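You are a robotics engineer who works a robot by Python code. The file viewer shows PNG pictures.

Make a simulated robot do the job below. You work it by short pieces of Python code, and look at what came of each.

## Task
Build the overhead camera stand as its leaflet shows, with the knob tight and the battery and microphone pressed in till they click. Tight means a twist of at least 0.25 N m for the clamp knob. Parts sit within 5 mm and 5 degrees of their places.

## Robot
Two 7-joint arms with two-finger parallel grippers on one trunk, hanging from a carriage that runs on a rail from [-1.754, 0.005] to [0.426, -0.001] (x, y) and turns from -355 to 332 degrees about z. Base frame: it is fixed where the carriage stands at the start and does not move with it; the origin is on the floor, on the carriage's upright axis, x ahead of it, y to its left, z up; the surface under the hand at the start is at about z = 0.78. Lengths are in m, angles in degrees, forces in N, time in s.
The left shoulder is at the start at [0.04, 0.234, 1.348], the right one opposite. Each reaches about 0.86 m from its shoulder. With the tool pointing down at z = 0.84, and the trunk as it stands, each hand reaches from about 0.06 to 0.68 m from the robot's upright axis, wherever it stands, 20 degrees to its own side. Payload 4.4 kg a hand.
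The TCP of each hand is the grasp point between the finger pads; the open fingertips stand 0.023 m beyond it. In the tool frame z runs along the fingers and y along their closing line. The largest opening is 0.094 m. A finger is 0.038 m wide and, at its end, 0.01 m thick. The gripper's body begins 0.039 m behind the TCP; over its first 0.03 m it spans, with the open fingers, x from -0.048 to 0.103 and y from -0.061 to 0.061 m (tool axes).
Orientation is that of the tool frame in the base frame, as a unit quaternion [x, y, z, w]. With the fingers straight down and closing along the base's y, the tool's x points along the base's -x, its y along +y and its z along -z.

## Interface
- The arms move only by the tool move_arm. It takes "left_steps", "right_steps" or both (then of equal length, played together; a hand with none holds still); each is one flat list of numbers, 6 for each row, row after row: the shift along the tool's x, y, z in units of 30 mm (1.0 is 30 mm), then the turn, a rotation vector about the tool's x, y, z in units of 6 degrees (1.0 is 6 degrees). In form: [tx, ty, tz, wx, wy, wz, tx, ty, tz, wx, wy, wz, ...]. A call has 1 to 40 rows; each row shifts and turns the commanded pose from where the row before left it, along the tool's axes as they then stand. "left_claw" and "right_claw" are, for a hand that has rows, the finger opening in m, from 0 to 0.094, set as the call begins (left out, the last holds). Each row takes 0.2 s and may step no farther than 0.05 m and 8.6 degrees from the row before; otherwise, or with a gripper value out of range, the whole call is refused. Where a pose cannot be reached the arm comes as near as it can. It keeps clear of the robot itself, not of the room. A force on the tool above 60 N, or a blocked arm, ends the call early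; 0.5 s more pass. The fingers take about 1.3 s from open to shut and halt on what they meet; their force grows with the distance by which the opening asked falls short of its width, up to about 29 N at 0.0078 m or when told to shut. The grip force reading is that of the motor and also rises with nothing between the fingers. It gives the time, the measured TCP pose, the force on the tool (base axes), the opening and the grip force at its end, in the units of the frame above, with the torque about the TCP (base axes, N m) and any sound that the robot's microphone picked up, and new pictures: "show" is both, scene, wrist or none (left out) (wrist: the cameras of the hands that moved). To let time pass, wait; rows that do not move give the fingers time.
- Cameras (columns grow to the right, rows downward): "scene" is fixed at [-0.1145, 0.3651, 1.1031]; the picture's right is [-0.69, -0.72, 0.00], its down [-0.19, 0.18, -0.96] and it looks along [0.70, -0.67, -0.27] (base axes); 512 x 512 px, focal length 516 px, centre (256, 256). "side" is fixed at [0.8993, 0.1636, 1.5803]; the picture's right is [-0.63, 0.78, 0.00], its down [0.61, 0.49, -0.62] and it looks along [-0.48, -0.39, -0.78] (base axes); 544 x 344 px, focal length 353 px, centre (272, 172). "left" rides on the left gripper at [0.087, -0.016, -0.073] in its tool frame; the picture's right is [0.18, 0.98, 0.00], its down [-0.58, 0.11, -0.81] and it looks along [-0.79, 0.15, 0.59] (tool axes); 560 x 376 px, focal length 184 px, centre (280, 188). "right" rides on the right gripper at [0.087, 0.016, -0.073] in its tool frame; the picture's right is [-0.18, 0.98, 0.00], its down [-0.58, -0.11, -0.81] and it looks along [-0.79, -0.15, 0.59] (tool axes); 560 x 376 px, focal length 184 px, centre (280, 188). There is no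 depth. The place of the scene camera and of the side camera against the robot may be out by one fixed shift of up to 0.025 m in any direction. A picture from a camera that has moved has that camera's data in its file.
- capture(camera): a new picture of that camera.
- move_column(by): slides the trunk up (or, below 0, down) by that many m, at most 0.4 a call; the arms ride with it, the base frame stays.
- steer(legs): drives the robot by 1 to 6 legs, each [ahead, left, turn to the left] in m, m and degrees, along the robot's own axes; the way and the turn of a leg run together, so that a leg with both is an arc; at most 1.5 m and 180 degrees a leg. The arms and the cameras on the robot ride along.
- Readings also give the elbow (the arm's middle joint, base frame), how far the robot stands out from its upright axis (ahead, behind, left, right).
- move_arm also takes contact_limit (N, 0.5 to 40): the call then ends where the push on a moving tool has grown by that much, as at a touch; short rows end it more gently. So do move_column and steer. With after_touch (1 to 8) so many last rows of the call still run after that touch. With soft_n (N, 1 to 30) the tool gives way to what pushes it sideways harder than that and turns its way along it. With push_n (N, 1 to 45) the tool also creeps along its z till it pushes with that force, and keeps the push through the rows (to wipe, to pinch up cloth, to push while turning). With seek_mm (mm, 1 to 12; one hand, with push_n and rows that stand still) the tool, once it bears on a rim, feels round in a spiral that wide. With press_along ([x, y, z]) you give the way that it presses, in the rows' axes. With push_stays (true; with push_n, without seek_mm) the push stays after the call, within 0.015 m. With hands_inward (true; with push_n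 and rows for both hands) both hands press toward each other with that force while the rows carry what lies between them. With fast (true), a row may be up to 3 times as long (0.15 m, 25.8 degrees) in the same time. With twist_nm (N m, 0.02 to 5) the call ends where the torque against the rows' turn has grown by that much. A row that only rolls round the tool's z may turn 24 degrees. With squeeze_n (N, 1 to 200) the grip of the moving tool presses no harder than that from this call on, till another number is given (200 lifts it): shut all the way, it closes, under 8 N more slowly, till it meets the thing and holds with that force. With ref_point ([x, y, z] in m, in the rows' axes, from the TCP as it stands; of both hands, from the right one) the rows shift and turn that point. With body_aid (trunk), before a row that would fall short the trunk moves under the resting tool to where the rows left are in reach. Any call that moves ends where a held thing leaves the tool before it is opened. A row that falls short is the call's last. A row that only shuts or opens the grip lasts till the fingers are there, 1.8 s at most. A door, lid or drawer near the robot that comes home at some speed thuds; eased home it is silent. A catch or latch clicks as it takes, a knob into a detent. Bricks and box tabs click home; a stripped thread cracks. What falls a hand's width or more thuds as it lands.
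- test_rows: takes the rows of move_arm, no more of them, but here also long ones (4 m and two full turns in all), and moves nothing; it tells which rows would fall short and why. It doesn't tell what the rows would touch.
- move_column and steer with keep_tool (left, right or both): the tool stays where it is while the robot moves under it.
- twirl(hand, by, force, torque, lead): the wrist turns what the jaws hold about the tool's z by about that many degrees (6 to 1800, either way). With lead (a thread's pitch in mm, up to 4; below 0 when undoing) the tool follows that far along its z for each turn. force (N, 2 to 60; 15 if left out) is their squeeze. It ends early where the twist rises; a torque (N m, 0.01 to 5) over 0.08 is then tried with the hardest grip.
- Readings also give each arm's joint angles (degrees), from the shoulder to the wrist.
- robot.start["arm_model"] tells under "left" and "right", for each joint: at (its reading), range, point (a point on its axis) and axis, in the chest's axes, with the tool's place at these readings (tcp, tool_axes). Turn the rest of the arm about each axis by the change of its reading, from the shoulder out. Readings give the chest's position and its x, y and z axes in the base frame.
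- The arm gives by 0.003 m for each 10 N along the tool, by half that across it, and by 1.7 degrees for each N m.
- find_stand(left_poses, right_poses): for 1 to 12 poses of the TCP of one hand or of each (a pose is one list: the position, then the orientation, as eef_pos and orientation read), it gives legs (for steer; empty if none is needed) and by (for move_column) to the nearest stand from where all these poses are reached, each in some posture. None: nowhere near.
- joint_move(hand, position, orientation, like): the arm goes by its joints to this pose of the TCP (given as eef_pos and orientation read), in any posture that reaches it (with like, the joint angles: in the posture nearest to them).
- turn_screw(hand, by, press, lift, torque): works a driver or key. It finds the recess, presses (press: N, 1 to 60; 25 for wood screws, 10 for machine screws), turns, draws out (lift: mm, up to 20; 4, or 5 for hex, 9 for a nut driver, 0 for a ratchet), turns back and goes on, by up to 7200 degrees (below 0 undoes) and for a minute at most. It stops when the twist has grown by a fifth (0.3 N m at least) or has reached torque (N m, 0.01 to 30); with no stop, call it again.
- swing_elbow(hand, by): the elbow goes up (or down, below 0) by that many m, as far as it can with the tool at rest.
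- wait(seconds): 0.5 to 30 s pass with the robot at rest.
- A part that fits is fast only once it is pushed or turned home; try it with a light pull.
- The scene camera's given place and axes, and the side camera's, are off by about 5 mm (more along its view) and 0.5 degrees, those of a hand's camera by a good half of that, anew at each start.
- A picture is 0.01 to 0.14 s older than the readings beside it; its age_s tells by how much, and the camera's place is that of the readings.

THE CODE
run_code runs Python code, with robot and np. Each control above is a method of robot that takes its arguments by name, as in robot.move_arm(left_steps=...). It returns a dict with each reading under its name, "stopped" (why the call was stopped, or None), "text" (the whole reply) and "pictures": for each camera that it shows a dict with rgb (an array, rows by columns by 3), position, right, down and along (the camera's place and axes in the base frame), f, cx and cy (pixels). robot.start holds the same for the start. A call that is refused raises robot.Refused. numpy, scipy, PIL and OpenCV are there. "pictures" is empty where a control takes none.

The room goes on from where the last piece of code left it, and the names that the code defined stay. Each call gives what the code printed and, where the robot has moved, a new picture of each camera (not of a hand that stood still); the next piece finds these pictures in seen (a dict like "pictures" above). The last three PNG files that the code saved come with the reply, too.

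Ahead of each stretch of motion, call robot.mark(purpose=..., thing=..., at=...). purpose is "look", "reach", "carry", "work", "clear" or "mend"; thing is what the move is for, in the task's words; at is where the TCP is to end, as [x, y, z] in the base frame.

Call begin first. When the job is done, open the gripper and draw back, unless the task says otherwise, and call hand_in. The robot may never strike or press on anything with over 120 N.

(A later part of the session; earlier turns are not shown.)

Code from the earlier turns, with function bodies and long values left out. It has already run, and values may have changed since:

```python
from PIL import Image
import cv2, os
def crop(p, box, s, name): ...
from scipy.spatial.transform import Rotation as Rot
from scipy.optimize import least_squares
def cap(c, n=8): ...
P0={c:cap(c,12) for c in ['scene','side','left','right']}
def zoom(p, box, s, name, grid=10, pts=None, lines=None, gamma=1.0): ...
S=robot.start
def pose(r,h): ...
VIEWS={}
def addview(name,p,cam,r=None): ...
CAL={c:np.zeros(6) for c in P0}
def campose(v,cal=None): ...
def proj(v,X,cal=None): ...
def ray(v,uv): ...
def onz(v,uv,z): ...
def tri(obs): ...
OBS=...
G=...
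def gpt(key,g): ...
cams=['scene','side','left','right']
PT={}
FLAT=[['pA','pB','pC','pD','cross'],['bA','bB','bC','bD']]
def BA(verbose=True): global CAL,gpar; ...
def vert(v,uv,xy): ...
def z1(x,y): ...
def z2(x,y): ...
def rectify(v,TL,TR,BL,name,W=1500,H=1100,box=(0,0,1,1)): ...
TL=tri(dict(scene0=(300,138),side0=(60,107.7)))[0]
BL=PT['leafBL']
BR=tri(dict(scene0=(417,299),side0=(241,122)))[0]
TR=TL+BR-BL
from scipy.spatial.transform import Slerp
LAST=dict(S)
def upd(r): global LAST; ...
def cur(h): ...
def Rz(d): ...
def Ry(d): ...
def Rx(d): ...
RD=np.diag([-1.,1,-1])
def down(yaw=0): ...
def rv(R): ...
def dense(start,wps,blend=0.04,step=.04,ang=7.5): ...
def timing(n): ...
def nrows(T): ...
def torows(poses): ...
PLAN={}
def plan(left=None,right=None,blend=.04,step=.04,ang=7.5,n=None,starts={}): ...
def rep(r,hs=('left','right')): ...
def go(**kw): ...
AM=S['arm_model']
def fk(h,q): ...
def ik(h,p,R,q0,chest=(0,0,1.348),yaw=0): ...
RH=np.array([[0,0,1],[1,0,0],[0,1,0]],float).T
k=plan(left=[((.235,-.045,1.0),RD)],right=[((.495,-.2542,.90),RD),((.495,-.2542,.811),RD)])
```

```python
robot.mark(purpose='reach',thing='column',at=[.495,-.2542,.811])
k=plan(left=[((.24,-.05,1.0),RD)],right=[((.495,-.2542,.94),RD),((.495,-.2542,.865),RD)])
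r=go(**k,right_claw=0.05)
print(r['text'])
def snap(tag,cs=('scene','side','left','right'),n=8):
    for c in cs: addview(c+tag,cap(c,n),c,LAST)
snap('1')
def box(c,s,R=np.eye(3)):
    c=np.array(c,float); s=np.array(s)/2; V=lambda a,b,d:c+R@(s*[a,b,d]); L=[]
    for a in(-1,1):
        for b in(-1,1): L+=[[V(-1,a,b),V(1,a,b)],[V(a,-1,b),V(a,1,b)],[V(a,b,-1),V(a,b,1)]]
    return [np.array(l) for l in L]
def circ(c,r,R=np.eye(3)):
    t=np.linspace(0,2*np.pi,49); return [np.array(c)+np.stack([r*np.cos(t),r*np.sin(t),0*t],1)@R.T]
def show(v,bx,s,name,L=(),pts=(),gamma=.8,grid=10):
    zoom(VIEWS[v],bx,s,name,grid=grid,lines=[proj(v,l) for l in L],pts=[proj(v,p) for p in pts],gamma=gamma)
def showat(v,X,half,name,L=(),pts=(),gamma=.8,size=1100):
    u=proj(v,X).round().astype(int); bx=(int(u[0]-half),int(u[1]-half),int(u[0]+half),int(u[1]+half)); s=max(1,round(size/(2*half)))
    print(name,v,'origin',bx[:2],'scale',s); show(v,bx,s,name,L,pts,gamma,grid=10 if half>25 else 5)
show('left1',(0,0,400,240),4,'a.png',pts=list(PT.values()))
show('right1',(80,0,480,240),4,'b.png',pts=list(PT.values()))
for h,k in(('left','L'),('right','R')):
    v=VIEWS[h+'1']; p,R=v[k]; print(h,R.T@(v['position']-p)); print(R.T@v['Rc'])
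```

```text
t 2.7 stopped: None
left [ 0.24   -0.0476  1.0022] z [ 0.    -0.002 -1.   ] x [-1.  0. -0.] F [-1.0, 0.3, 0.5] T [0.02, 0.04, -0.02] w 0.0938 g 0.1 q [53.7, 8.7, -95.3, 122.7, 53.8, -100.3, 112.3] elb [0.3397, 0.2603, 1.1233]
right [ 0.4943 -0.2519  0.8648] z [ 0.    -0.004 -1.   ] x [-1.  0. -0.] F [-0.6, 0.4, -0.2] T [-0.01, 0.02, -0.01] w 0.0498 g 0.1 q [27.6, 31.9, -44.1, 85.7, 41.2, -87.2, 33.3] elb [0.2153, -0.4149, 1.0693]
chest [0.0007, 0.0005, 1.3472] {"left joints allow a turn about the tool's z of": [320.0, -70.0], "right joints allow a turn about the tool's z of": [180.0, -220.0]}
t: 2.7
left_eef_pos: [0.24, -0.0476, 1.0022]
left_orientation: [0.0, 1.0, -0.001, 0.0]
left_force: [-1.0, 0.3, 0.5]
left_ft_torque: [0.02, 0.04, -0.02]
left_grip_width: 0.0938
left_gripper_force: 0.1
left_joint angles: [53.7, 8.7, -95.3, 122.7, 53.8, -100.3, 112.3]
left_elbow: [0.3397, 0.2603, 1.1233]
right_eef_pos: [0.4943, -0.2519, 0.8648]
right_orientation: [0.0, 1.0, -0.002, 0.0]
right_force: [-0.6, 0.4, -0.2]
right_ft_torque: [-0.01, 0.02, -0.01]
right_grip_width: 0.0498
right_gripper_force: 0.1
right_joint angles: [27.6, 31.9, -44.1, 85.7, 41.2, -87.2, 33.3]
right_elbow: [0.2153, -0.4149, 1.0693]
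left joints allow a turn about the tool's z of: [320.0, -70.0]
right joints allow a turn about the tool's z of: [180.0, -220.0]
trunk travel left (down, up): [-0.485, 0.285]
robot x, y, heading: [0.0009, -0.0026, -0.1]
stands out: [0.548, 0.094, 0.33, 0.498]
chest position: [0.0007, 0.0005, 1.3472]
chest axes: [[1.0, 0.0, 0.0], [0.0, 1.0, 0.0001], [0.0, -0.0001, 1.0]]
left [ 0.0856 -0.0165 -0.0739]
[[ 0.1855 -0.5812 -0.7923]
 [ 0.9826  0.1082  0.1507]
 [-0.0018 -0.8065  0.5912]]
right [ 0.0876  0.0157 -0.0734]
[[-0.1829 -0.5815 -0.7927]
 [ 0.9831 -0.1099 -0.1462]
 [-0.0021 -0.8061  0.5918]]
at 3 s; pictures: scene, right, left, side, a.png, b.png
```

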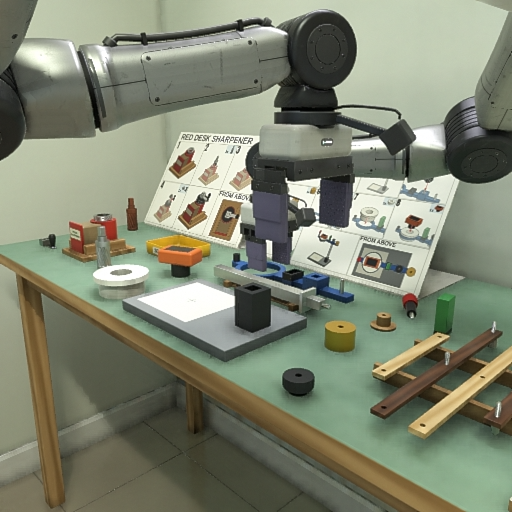

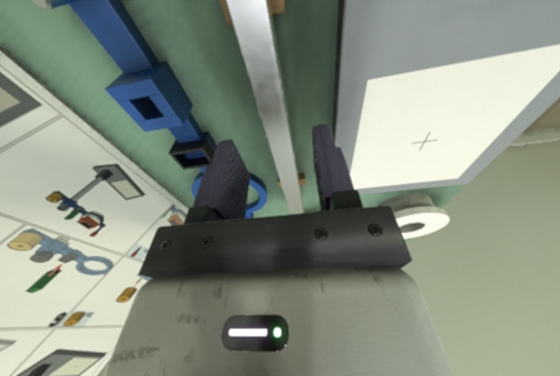

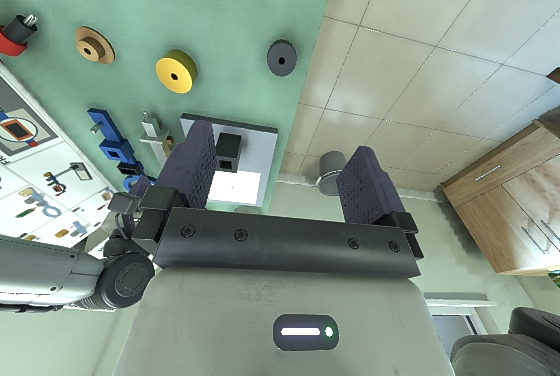

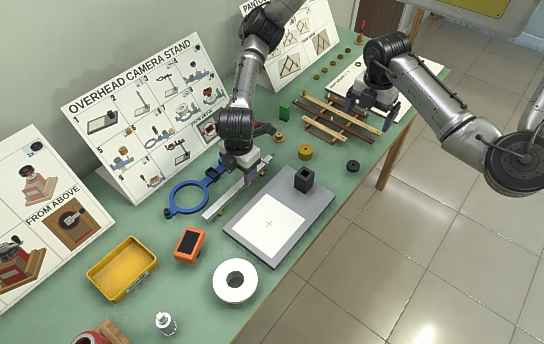

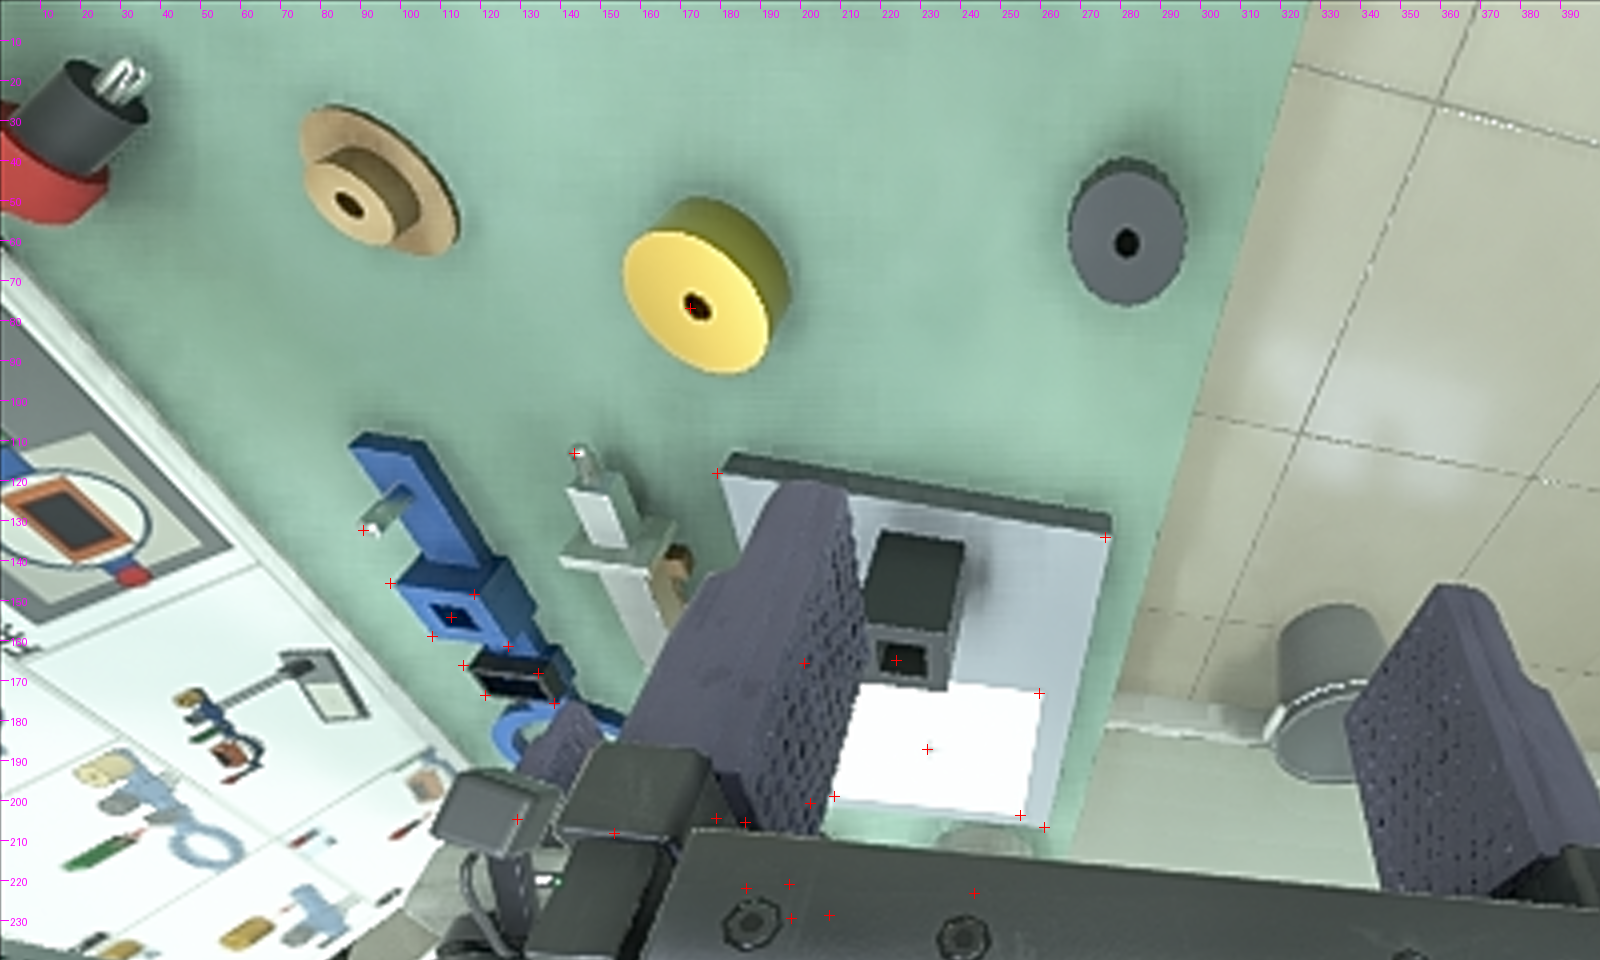

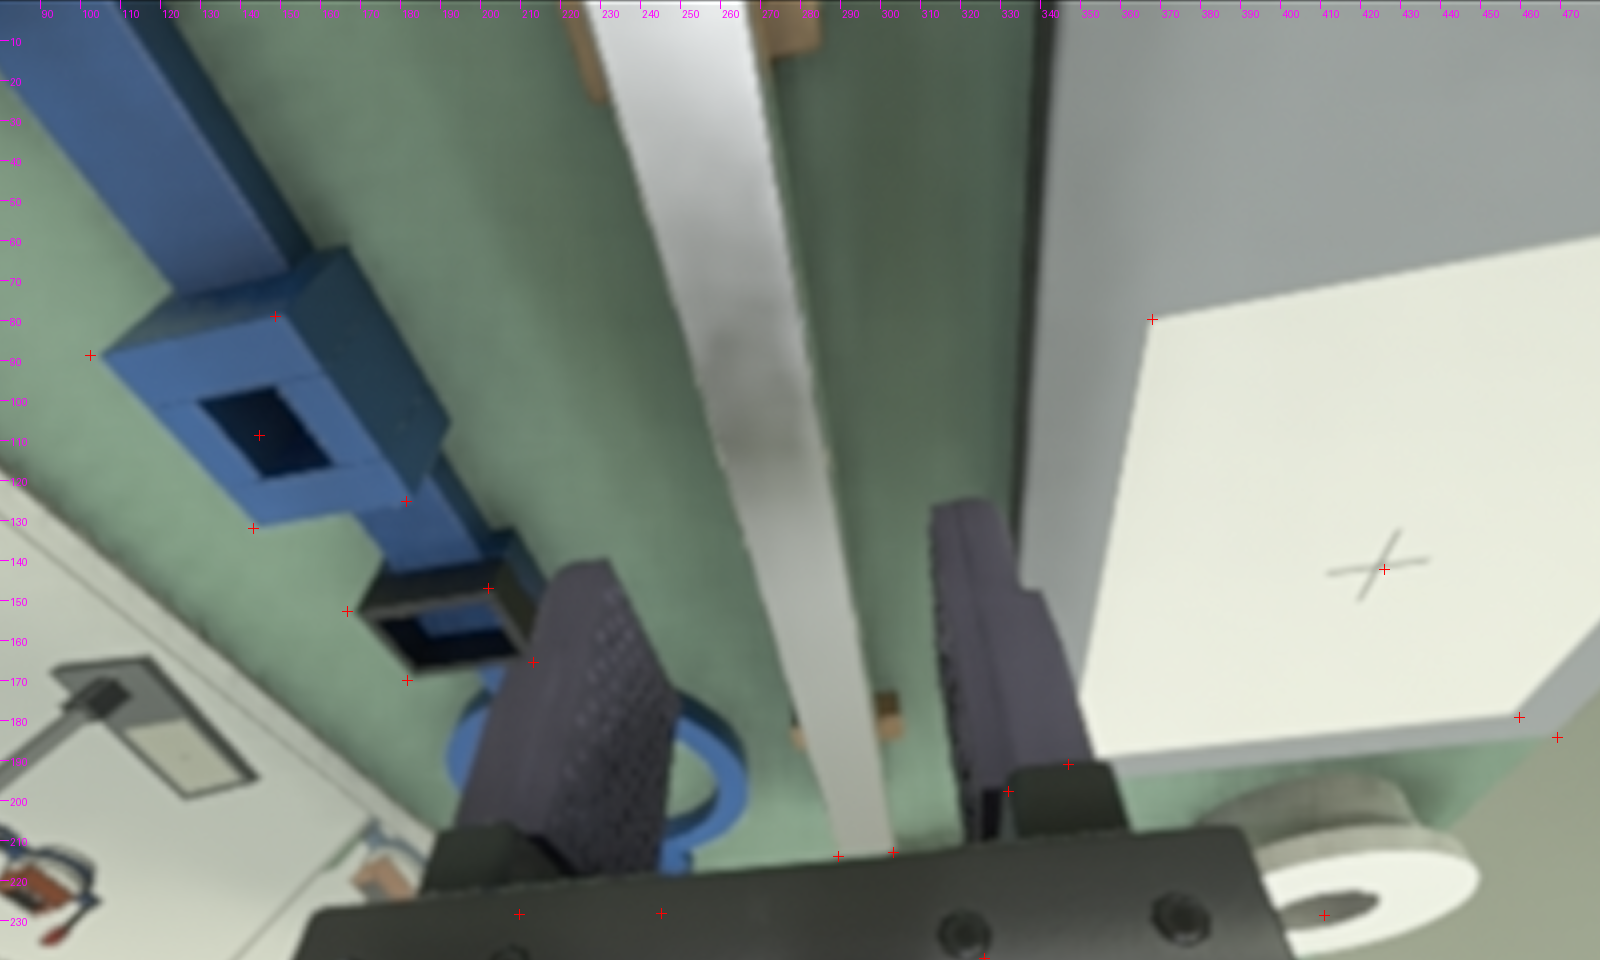

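```python
R1=dict(LAST)
for h,k in(('left','L'),('right','R')):
    a,b=VIEWS[h+'0'],VIEWS[h+'1']
    print(h,'cmd',PLAN[h][-1][0]-PLAN[h][0][0],'cam',b['position']-a['position'],'read',b[k][0]-a[k][0],'fk',fk(h,R1[h+'_joint angles'])[0]-fk(h,S[h+'_joint angles'])[0])
    print('  rot cam',rv(b['Rc']@a['Rc'].T),'fk',rv(fk(h,R1[h+'_joint angles'])[1]@RD.T),rv(fk(h,S[h+'_joint angles'])[1]@RD.T),'fkpos',fk(h,R1[h+'_joint angles'])[0]+[0,0,1.348],fk(h,S[h+'_joint angles'])[0]+[0,0,1.348])
    print(S['pictures'][h]['position'],a['position'],seen[h]['position'],b['position'])
print(R1['left_orientation'],R1['right_orientation'])
print(os.listdir('.'))
```

```text
left cmd [-0.2071 -0.0256 -0.0652] cam [-0.2077 -0.0225 -0.0635] read [-0.2071 -0.0232 -0.063 ] fk [-0.207  -0.0243 -0.0633]
  rot cam [-0.0128 -0.038   0.1121] fk [ 0.0034 -0.0255 -0.0451] [0.0775 0.0407 0.0426] fkpos [ 0.2408 -0.0486  1.0017] [ 0.4478 -0.0243  1.0651]
[ 0.3621 -0.0415  1.1396] [ 0.3621 -0.0415  1.1396] [ 0.1544 -0.064   1.0761] [ 0.1544 -0.064   1.0761]
right cmd [ 0.0609  0.1988 -0.228 ] cam [ 0.0597  0.2005 -0.2298] read [ 0.0602  0.2011 -0.2282] fk [ 0.0598  0.2006 -0.2283]
  rot cam [-0.1236 -0.0026 -0.0062] fk [-0.0781  0.0026  0.0839] [-0.1078 -0.068   0.0883] fkpos [ 0.4944 -0.2529  0.8648] [ 0.4345 -0.4535  1.0931]
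[ 0.347  -0.4364  1.1679] [ 0.347  -0.4364  1.1679] [ 0.4067 -0.2359  0.9381] [ 0.4067 -0.2359  0.9381]
[0.0, 1.0, -0.001, 0.0] [0.0, 1.0, -0.002, 0.0]
['now.json', '.link', '.new', 'a.png', '.mark', 'c.png', '.shown', 'printed.txt', 'pics', 'b.png']
at 3 s; pictures: none, as the robot has not moved
```

```python
def add(v,**kw):
    for n,uv in kw.items(): OBS.setdefault(n,{})[v]=uv
add('left1',knob=(281.75,60.75),cw=(174.25,76.5),wood=(87.25,51.25),sock=(225.75,165),bA=(180.25,117.75),bB=(277.75,134),pB=(260.25,172.3),pC=(256,203.75),hubA=(98.5,145.75),hubB=(119.5,148.5),hub=(113.5,154.25),pin=(92.5,132.5))
add('right1',hubA=(105.25,89),hubB=(151,78.5),hubC=(184,125.5),hubD=(144.5,131.5),hub=(147.1,108.5),bsA=(168.75,152.5),bsD=(183.25,169.25),bsB=(204.25,146.75),pA=(367.75,79.75),cross=(424.75,141.75),pC=(459.25,178.25))
add('scene0',knob=(298.5,375.2),wood=(384,315)); add('side0',wood=z2(858,862))
DV={}
def campose(v,cal=None,dv=None):
    k=(cal or CAL)[v['cam']]+(v.get('dv',np.zeros(6)) if dv is None else dv)
    return v['position']+v['Rc']@k[:3], v['Rc']@Rot.from_rotvec(k[3:]).as_matrix()
FLAT+=[['hubA','hubB','hubC','hubD','hub'],['bsA','bsB','bsC','bsD'],['scA','scB','scC','scD']]
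def BA(verbose=True):
    global CAL,gpar
    names=[n for n in OBS if len(OBS[n])>1]
    hv=sorted({v for n in names for v in OBS[n] if VIEWS[v]['cam'] in('left','right')})
    used=sorted({v for n in names for v in OBS[n]}|{g[0] for g in G})
    idx={v:np.array([i for i,n in enumerate(names) if v in OBS[n]],int) for v in used}; UV={v:np.array([OBS[names[i]][v] for i in idx[v]]).reshape(-1,2) for v in used}
    # mean given hand-eye
    HE={}
    for h,k in(('left','L'),('right','R')):
        vs=[v for v in VIEWS.values() if v['cam']==h]
        HE[h]=(np.mean([v[k][1].T@(v['position']-v[k][0]) for v in vs],0),Rot.from_matrix([v[k][1].T@v['Rc'] for v in vs]).mean().as_matrix())
        VIEWS[h+'T']=dict(cam=h,position=HE[h][0],Rc=HE[h][1],f=vs[0]['f'],cx=vs[0]['cx'],cy=vs[0]['cy'],L=(np.zeros(3),np.eye(3)),R=(np.zeros(3),np.eye(3)))
    o=30+6*len(hv)
    x0=np.concatenate([np.concatenate([CAL[c] for c in cams]),gpar,np.zeros(6*len(hv)),np.concatenate([tri(OBS[n])[0] for n in names])])
    def res(x):
        cal={c:x[6*i:6*i+6] for i,c in enumerate(cams)}; g=x[24:30]; dv={v:x[30+6*i:36+6*i] for i,v in enumerate(hv)}; X=x[o:].reshape(-1,3); out=[]
        CP={k:campose(VIEWS[k],cal,dv.get(k,np.zeros(6))) for k in used+['leftT','rightT']}
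        def pj(k,X):
            v=VIEWS[k]; c,R=CP[k]; q=(X-c)@R; return np.array([v['cx'],v['cy']])+v['f']*q[...,:2]/q[...,2:]
        for v in used:
            if len(idx[v]): out.append(((pj(v,X[idx[v]])-UV[v])/0.3).ravel())
        for v,h,k,uv,s in G:
            if (VIEWS[v]['cam'],h) in(('left','L'),('right','R')): out.append((pj(VIEWS[v]['cam']+'T',gpt(k,g))-uv)/s)
            else: p,R=VIEWS[v][h]; out.append((pj(v,p+R@gpt(k,g))-uv)/s)
        for c in cams:
            out.append(cal[c][:3]/(0.015 if c in('scene','side') else 0.003)); out.append(cal[c][3:]/np.radians(0.5 if c in('scene','side') else 0.3))
        for v in hv: out.append(dv[v][:3]/.0005); out.append(dv[v][3:]/np.radians(.1))
        out.append([(g[0]-.019)/.001,(g[1]-.023)/.0007])
        for F in FLAT:
            z=np.array([X[names.index(n)][2] for n in F]); out.append((z-z.mean())/0.0003)
        return np.concatenate(out)
    r=least_squares(res,x0,x_scale=0.001,loss='soft_l1',f_scale=2,max_nfev=25)
    CAL={c:r.x[6*i:6*i+6] for i,c in enumerate(cams)}; gpar=r.x[24:30]
    for i,v in enumerate(hv): VIEWS[v]['dv']=r.x[30+6*i:36+6*i]; print(v,(VIEWS[v]['dv'][:3]*1000).round(1),np.degrees(VIEWS[v]['dv'][3:]).round(2))
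    for n,X in zip(names,r.x[o:].reshape(-1,3)): PT[n]=X
    print('rms',np.sqrt(np.mean(r.fun**2)),'g',gpar)
    for c in cams: print(c,CAL[c][:3]*1000,np.degrees(CAL[c][3:]))
    for n in (names if verbose is True else verbose or []): print(n,PT[n],np.round(np.concatenate([proj(v,PT[n])-uv for v,uv in OBS[n].items()]),1))
BA()
print([onz('right1',(80+x/4,y/4),.8103) for x,y in [(585,5),(745,5),(700,400),(812,400),(822,800),(885,800)]])
print([onz('right1',(80+x/4,y/4),PT['hub'][2]) for x,y in [(198,401),(276,386),(334,465),(263,479)]])
```

```text
left0 [ 0.2 -0.2 -0.1] [-0.01  0.06 -0.01]
left1 [-0.5  0.   0. ] [-0.01 -0.07  0.  ]
right0 [0.2 0.  0.2] [-0.   -0.03  0.02]
right1 [-0.2  0.3 -0.7] [-0.02  0.02  0.06]
rms 0.6546823758383279 g [ 0.018   0.0228  0.0255  0.0391  0.0214 -0.0473]
scene [ -3.8522  -0.1293 -12.5333] [-0.3448  0.2342 -0.0581]
side [ 6.9099 -0.0425 -3.6703] [ 0.0118  0.0928 -0.038 ]
left [-1.6438 -4.1438 -1.7868] [-0.215  -0.1998 -0.3087]
right [ 2.6357 -2.1378  0.6395] [-0.0847 -0.2172  0.1479]
pA [ 0.477  -0.1832  0.7966] [-0.   0.   0.  -0.  -0.2  0.2 -0.  -0.1]
pB [ 0.477  -0.0536  0.7964] [-0.  -0.2 -0.1 -0.1  0.  -0.1  0.2  0.7]
pC [ 0.6157 -0.0534  0.7966] [ 0.1 -0.3 -0.1 -0.2  0.1 -0.  -0.2 -0.1 -0.2 -0.1 -0.1  0.3]
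pD [ 0.6161 -0.1838  0.7967] [-0.  -0.3 -0.2  0.2 -0.   0.1]
cross [ 0.5463 -0.1184  0.7966] [-0.1 -0.  -0.2  0.1 -0.1  0.1  0.1 -0.   0.2 -0. ]
bA [ 0.3614 -0.2015  0.7956] [-0.2 -0.1  0.1  0.3  0.1  0.2]
bB [ 0.3622 -0.0336  0.7955] [ 0.  -0.  -0.2 -0.  -0.1 -0.2]
bC [ 0.631  -0.0343  0.7953] [ 0.   0.1  0.1 -0.   0.  -0.2]
bD [ 0.631  -0.202   0.7954] [-0.   0.1  0.2  0.4  0.1  0.1  0.5  0.2]
colE- [ 0.6406 -0.2635  0.8098] [ 0.1  0.1  0.1 -0.2 -0.3 -0.1  0.1  0.1]
colE+ [ 0.6408 -0.2439  0.81  ] [-0.1 -0.1 -0.3 -0.4  0.  -0.1 -0.6 -0.3]
micS [ 0.6852 -0.3462  0.8056] [-0.3  0.7  0.2  0.1  0.2  0.2  0.2  0.6]
ring [ 0.712  -0.0812  0.8164] [0.1 0.  0.  0.2 0.2 0.1]
hub [ 0.4614 -0.3446  0.8086] [-0.3  0.   0.1  0.2  0.  -0.   0.3 -0.2  0.  -0. ]
hubA [ 0.4439 -0.3622  0.8082] [ 0.2  0.3  0.  -0.3  0.3 -0.1  0.   0.  -0.  -0.1]
hubB [ 0.444  -0.3267  0.8081] [ 0.1 -0.   0.3 -0.6  0.1  0.1 -0.   0.1 -0.   0.1]
hubC [ 0.4797 -0.3266  0.8084] [-0.1 -0.5 -0.   0.   0.1  0.8 -0.2 -0.1]
hubD [ 0.479  -0.3625  0.8084] [-0.1 -0.2 -0.2 -0.2  0.1  0. ]
bsA [ 0.5076 -0.3635  0.8031] [ 0.  -0.5  0.3  0.6 -0.3  0.2 -0.  -0. ]
bsB [ 0.508  -0.3263  0.8027] [-0.  -0.1  0.7  0.3  0.4  0.  -0.3  0.3]
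bsC [ 0.532  -0.3275  0.8032] [-0.   0.1 -0.1 -0.3 -0.1  0.2]
bsD [ 0.5317 -0.3636  0.8034] [ 0.2 -0.6 -0.2  0.3 -0.4  0.   0.2 -0.2]
sock [ 0.3962 -0.1176  0.8567] [ 0.2  0.1 -0.2 -0.1 -0.2 -0.2]
cw [ 0.2869 -0.1878  0.8089] [ 0.1  0.1 -0.  -0.  -0.1 -0. ]
pin [ 0.4031 -0.3452  0.8168] [ 0.1 -0.1 -0.3  0.1 -0.2 -0. ]
stud [ 0.3584 -0.2534  0.8013] [-0.1 -0.2 -0.1  0.1]
scA [ 0.6991 -0.2483  0.8345] [-0.  -0.1 -0.1 -0.1]
scB [ 0.6851 -0.2152  0.8345] [ 0.  0.  0. -0.]
scC [ 0.737  -0.1937  0.8345] [-0.1 -0.2 -0.2  0.2]
scD [ 0.7509 -0.2243  0.8345] [0.  0.1 0.1 0. ]
leafBL [ 0.7218 -0.4365  0.7831] [ 0.   0.   0.2  0.2 -0.2 -0.4 -0.6 -0.3]
knob [ 0.2445 -0.0489  0.8008] [0. 0. 0. 0.]
wood [ 0.2811 -0.2928  0.7987] [ 0.   0.   0.1 -0.   0.   0.1]
[array([ 0.4194, -0.2627,  0.8103]), array([ 0.423 , -0.2435,  0.8103]), array([ 0.4694, -0.2635,  0.8103]), array([ 0.4731, -0.2441,  0.8103]), array([ 0.6029, -0.2639,  0.8103]), array([ 0.6067, -0.2441,  0.8103])]
[array([ 0.4536, -0.3522,  0.8086]), array([ 0.4539, -0.3364,  0.8086]), array([ 0.4694, -0.337 ,  0.8086]), array([ 0.4694, -0.3528,  0.8086])]
at 3 s; pictures: none, as the robot has not moved
```

```python
robot.mark(purpose='reach',thing='column',at=[.495,-.2536,.809])
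r=go(**plan(right=[((.495,-.2536,.809),RD)],step=.02))
r=go(right_steps=[0]*6,right_claw=0.0)
snap('2',('right','scene','side'))
show('right2',(80,0,480,240),4,'a.png',pts=list(PT.values()))
```

```text
t 3.9 stopped: None
right [ 0.4941 -0.2555  0.8107] z [-0.004  0.01  -1.   ] x [-1.     0.002  0.004] F [-0.7, 0.2, 0.1] T [0.01, -0.01, -0.02] w 0.0498 g 0.1 q [26.4, 28.8, -45.0, 76.0, 39.7, -79.4, 29.4] elb [0.2116, -0.3943, 1.054]
chest [0.0007, 0.0004, 1.3472] {"right joints allow a turn about the tool's z of": [190.0, -220.0]}
t 5.2 stopped: None
right [ 0.4974 -0.2548  0.8099] z [-0.     0.008 -1.   ] x [-1.    -0.002 -0.   ] F [0.9, 0.1, 0.2] T [0.0, -0.07, -0.01] w 0.02 g 29.0 q [26.5, 28.8, -45.1, 76.0, 39.3, -79.4, 29.6] elb [0.21, -0.3938, 1.0548]
chest [0.0008, 0.0004, 1.3472] {'left_mean force': [-0.22, -0.01, 0.09], 'right_mean force': [-0.11, -0.12, 0.2], "right joints allow a turn about the tool's z of": [190.0, -220.0]}
at 5 s; pictures: scene, right, side, a.png
```

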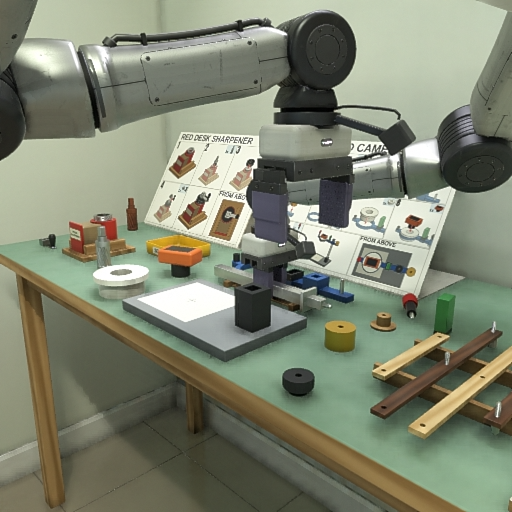

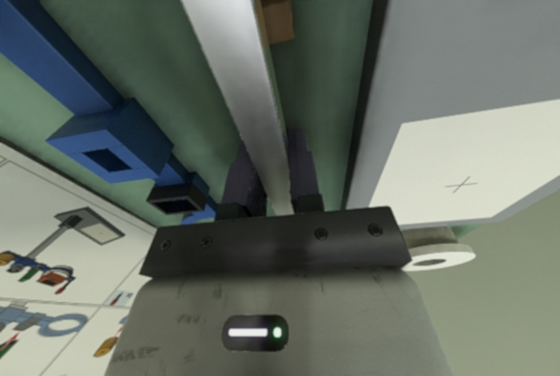

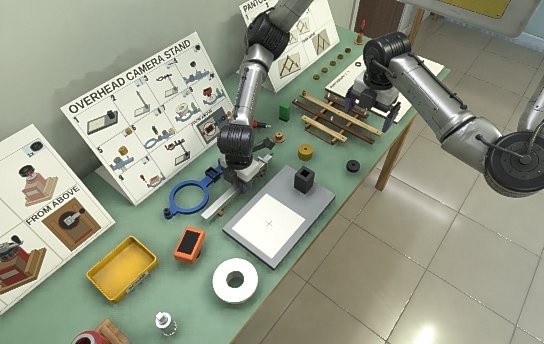

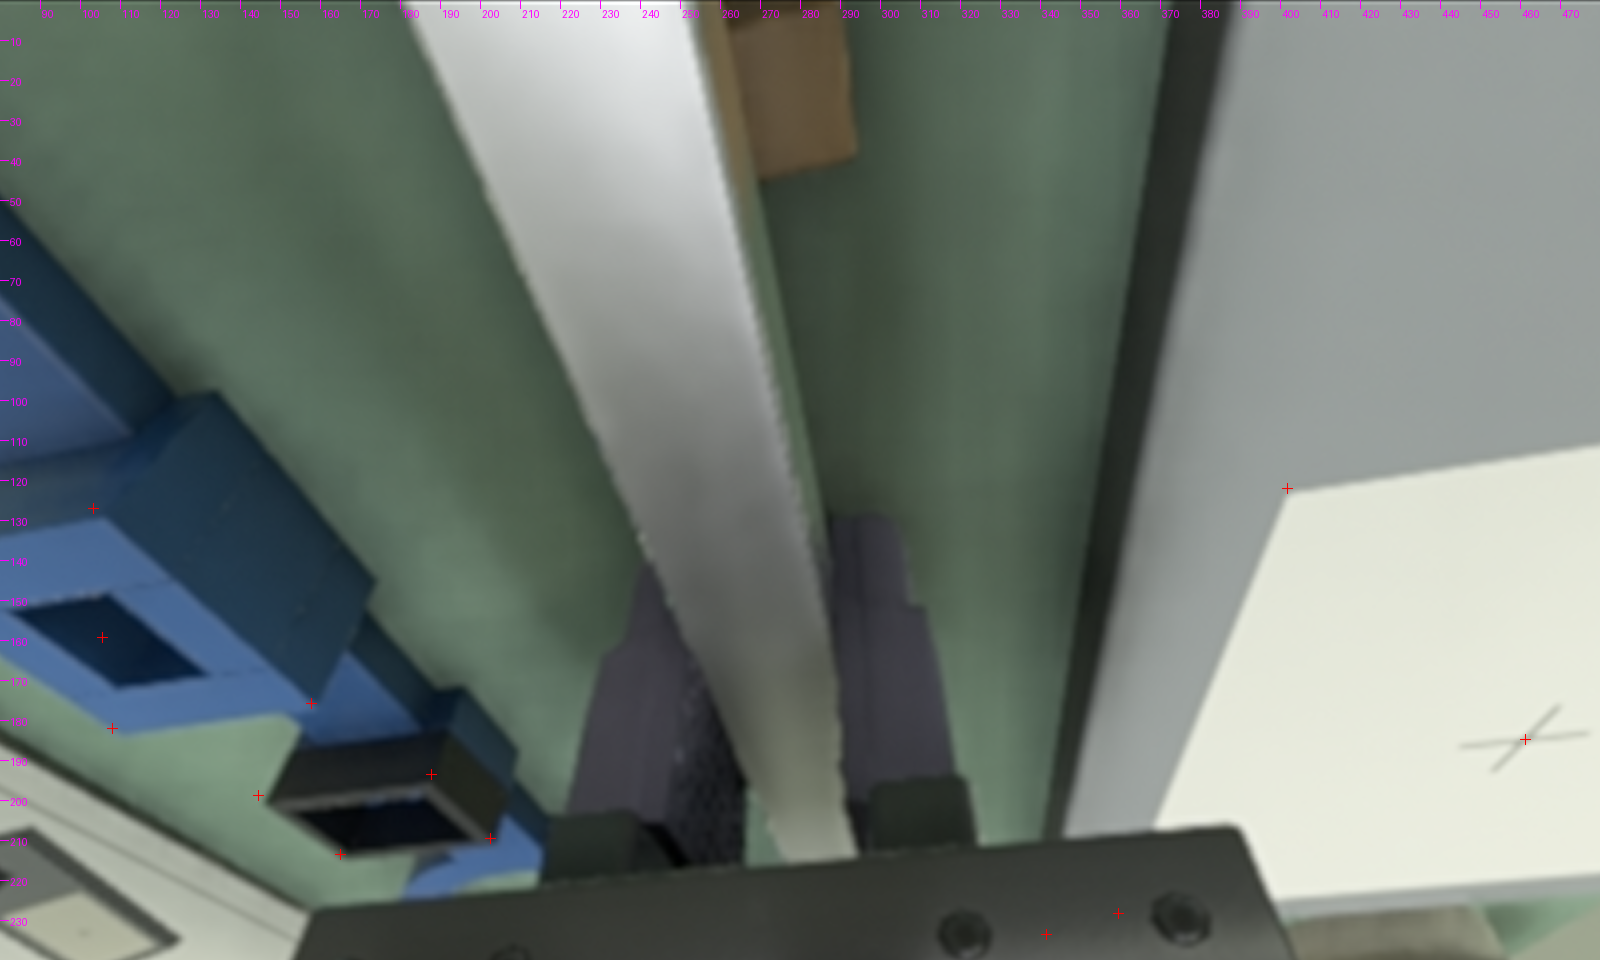

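```python
def integ(P,rows):
    p,R=P; p=p.copy()
    for r_ in np.array(rows).reshape(-1,6): p=p+R@r_[:3]*.03; R=R@Rot.from_rotvec(np.radians(r_[3:]*6)).as_matrix()
    return p,R
def rel(a,b): return a[1].T@(b[0]-a[0]),a[1].T@b[1]
def comp(a,d): return a[0]+a[1]@d[0],a[1]@d[1]
CMD={}
CMD['left']=comp((np.array([.4476,-.0244,1.0652]),RD),rel(pose(S,'left'),(np.array([.24,-.05,1.0]),RD)))
c=comp((np.array([.4343,-.4533,1.093]),RD),rel(pose(S,'right'),(np.array([.495,-.2542,.865]),RD)))
CMD['right']=comp(c,rel(pose(R1,'right'),(np.array([.495,-.2536,.809]),RD)))
def cur(h): return CMD[h]
def est(h,verbose=True):
    p,R=pose(LAST,h); a,B,_=fk(h,LAST[h+'_joint angles']); A=np.array(LAST['chest axes']).T; a=A@a+np.array(LAST['chest position'])+[-.0007,-.0004,.0008]; B=A@B
    q=robot.capture(camera=h)['pictures'][h]; Rc=np.stack([q['right'],q['down'],q['along']],1); T=VIEWS[h+'T']; C=Rc@T['Rc'].T; c=q['position']-C@T['position']
    Rm=Rot.from_matrix([R,B,C]).mean().as_matrix(); pm=(p+a+c)/3
    if verbose: print(h,'read',p,'fk',a,'cam',c,'cmd',CMD[h][0],'| rot vs cmd',rv(R@CMD[h][1].T).round(2),rv(B@CMD[h][1].T).round(2),rv(C@CMD[h][1].T).round(2))
    return pm,Rm
def go(**kw):
    r=upd(robot.move_arm(**kw)); hs=[h for h in('left','right') if h+'_steps' in kw]; rep(r,hs)
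    for h in hs:
        CMD[h]=integ(CMD[h],kw[h+'_steps']); e=est(h)
        if r['stopped'] or any(k in kw for k in('push_n','soft_n')): CMD[h]=e
    return r
est('left'); Eg=est('right')
COL=rel(Eg,(np.array([.6407,-.2536,.800]),RD)); print(COL)
w=[((.495,-.254,.90),RD),((.43,-.20,1.045),Slerp([0,1],Rot.from_matrix([RD,RH]))(.75).as_matrix()),((.3962,-.1276,1.04),RH),((.3962,-.1276,1.014),RH)]
k=plan(right=w)
q=np.array(LAST['right_joint angles'])
for p,R in PLAN['right']:
    q,e,el=ik('right',p,R,q); print(p,p+R@COL[0],p+R@(COL[0]+[.282,0,0]),q.round(0),el)
print(robot.test_rows(**k)['text'])
```

```text
left read [ 0.2404 -0.0475  1.0019] fk [ 0.2413 -0.0489  1.0014] cam [ 0.2401 -0.0471  1.0017] cmd [ 0.2405 -0.0499  0.9999] | rot vs cmd [-0.23  0.    0.  ] [-0.14 -0.    0.03] [-0.23  0.    0.05]
right read [ 0.4974 -0.2548  0.8099] fk [ 0.4957 -0.2557  0.81  ] cam [ 0.4956 -0.2548  0.81  ] cmd [ 0.4959 -0.2548  0.81  ] | rot vs cmd [-0.   -0.    0.11] [-0.19 -0.09 -0.04] [-0.34 -0.02  0.01]
(array([-0.1445,  0.0014,  0.0101]), array([[ 1.    , -0.0005,  0.0006],
       [ 0.0005,  1.    , -0.0049],
       [-0.0006,  0.0049,  1.    ]]))
[ 0.4959 -0.2548  0.81  ] [ 0.6404 -0.2534  0.7999] [ 0.3584 -0.2534  0.7999] [ 28.  30. -48.  76.  41. -78.  31.] [ 0.2155 -0.3997  1.0597]
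[ 0.4957 -0.2547  0.8276] [ 0.6402 -0.2532  0.8175] [ 0.3582 -0.2532  0.8175] [ 30.  32. -50.  79.  44. -79.  33.] [ 0.2203 -0.4124  1.0704]
[ 0.4954 -0.2544  0.8609] [ 0.6399 -0.2529  0.8508] [ 0.3579 -0.2529  0.8508] [ 33.  36. -54.  85.  47. -82.  38.] [ 0.2285 -0.4316  1.0895]
[ 0.4937 -0.253   0.8931] [ 0.638  -0.2541  0.8802] [ 0.3561 -0.2488  0.8856] [ 37.  39. -58.  89.  53. -83.  42.] [ 0.2392 -0.4492  1.1126]
[ 0.4897 -0.2496  0.9119] [ 0.6328 -0.2577  0.8908] [ 0.3523 -0.2376  0.9125] [ 41.  41. -62.  91.  61. -83.  46.] [ 0.2479 -0.4604  1.1313]
[ 0.4844 -0.2452  0.9237] [ 0.6246 -0.2618  0.8913] [ 0.3487 -0.2236  0.9357] [ 44.  43. -65.  91.  70. -82.  49.] [ 0.2534 -0.468   1.1452]
[ 0.4791 -0.2408  0.9355] [ 0.6149 -0.2648  0.8914] [ 0.3467 -0.2105  0.9594] [ 46.  44. -67.  90.  78. -80.  52.] [ 0.2565 -0.4748  1.1568]
[ 0.4738 -0.2364  0.9474] [ 0.6039 -0.2665  0.8913] [ 0.3461 -0.1987  0.9833] [ 48.  45. -68.  90.  86. -79.  55.] [ 0.2574 -0.481   1.1658]
[ 0.4685 -0.232   0.9592] [ 0.5916 -0.2669  0.8914] [ 0.3469 -0.1882  1.0074] [ 49.  47. -69.  90.  93. -78.  57.] [ 0.2562 -0.4866  1.1723]
[ 0.4632 -0.2276  0.971 ] [ 0.5781 -0.2659  0.8917] [ 0.3491 -0.1791  1.0314] [ 49.  48. -69.  91.  99. -77.  59.] [ 0.253  -0.4919  1.1761]
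[ 0.4579 -0.2231  0.9829] [ 0.5636 -0.2634  0.8924] [ 0.3524 -0.1715  1.0551] [ 48.  49. -68.  91. 106. -76.  61.] [ 0.2478 -0.4968  1.1771]
[ 0.4526 -0.2187  0.9947] [ 0.5482 -0.2593  0.8938] [ 0.3567 -0.1654  1.0783] [ 46.  50. -66.  92. 111. -75.  63.] [ 0.2404 -0.5012  1.1751]
[ 0.4472 -0.2143  1.0065] [ 0.5321 -0.2538  0.896 ] [ 0.362  -0.1608  1.1008] [ 44.  50. -63.  93. 116. -74.  66.] [ 0.2309 -0.5047  1.1699]
[ 0.4419 -0.2099  1.0184] [ 0.5155 -0.2467  0.8991] [ 0.3679 -0.1579  1.1224] [ 40.  51. -58.  94. 119. -73.  69.] [ 0.2191 -0.507   1.1614]
[ 0.4366 -0.2055  1.0302] [ 0.4985 -0.2382  0.9034] [ 0.3744 -0.1565  1.1431] [ 35.  50. -52.  95. 122. -73.  73.] [ 0.2049 -0.5074  1.1493]
[ 0.4309 -0.1992  1.0401] [ 0.4809 -0.2264  0.9069] [ 0.3808 -0.1546  1.1606] [ 30.  49. -46.  97. 124. -72.  78.] [ 0.1887 -0.5041  1.1326]
[ 0.4238 -0.1865  1.0438] [ 0.4619 -0.2069  0.9056] [ 0.3859 -0.1478  1.1707] [ 24.  47. -39.  99. 124. -71.  83.] [ 0.1707 -0.4939  1.1096]
[ 0.4155 -0.169   1.0429] [ 0.4421 -0.1814  0.901 ] [ 0.3899 -0.1376  1.1747] [ 17.  43. -33. 101. 123. -69.  87.] [ 0.1508 -0.477   1.0832]
[ 0.4073 -0.1513  1.0416] [ 0.4226 -0.1547  0.8977] [ 0.3935 -0.1283  1.1769] [ 12.  38. -28. 103. 121. -66.  92.] [ 0.129  -0.456   1.0578]
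[ 0.399  -0.1336  1.0404] [ 0.4038 -0.127   0.8958] [ 0.3967 -0.1201  1.1776] [  7.  34. -23. 105. 119. -64.  96.] [ 0.106  -0.432   1.0352]
[ 0.3962 -0.1276  1.0258] [ 0.3976 -0.1175  0.8813] [ 0.3976 -0.1175  1.1633] [  4.  30. -21. 104. 117. -65.  96.] [ 0.0931 -0.4121  1.0211]
[ 0.3962 -0.1276  1.014 ] [ 0.3976 -0.1175  0.8695] [ 0.3976 -0.1175  1.1515] [  3.  28. -19. 102. 115. -68.  95.] [ 0.0885 -0.4002  1.0142]
every row is in reach
at 5 s; pictures: scene, side
```

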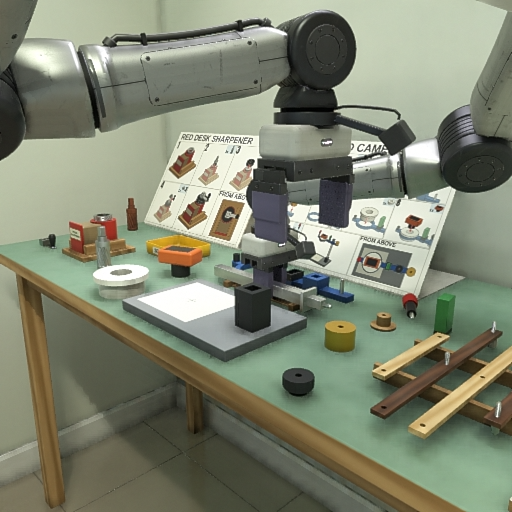

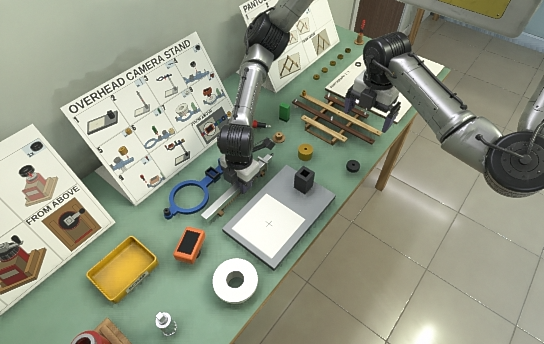

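```python
robot.mark(purpose='carry',thing='column',at=[.3962,-.1276,.942])
r=go(**k)
snap('3')
E=est('right'); cb=E[0]+E[1]@[-.1445,0,.0101]
L=box(cb+E[1]@[.1165,0,0],(.233,.02,.02),E[1])+box(PT['sock']-[0,0,.03],(.037,.037,.06))
showat('scene3',PT['sock']+[0,0,.02],45,'a.png',L); showat('left3',PT['sock']+[0,0,.01],35,'b.png',L); showat('right3',PT['sock']+[0,0,.02],45,'c.png',L)
```

```text
t 9.8 stopped: None
right [ 0.3937 -0.1274  1.014 ] z [-0.003  1.    -0.005] x [0.003 0.005 1.   ] F [0.5, -0.4, -2.2] T [-0.03, 0.0, 0.0] w 0.02 g 28.6 q [1.1, 21.4, -12.0, 102.0, 109.0, -74.8, 98.3] elb [0.0752, -0.3643, 0.9973]
chest [0.0007, 0.0005, 1.3475] {"right joints allow a turn about the tool's z of": [110.0, -270.0]}
right read [ 0.3937 -0.1274  1.014 ] fk [ 0.3944 -0.1263  1.0134] cam [ 0.3945 -0.1241  1.0146] cmd [ 0.3962 -0.1276  1.014 ] | rot vs cmd [-0.29  0.17  0.17] [-0.18  0.05  0.16] [-0.11  0.13  0.29]
right read [ 0.3937 -0.1274  1.014 ] fk [ 0.3944 -0.1263  1.0134] cam [ 0.3945 -0.1241  1.0146] cmd [ 0.3962 -0.1276  1.014 ] | rot vs cmd [-0.29  0.17  0.17] [-0.18  0.05  0.16] [-0.11  0.13  0.29]
a.png scene3 origin (208, 230) scale 12
b.png left3 origin (189, 134) scale 16
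c.png right3 origin (256, 199) scale 12
at 10 s; pictures: scene, right, side, a.png, b.png, c.png
```

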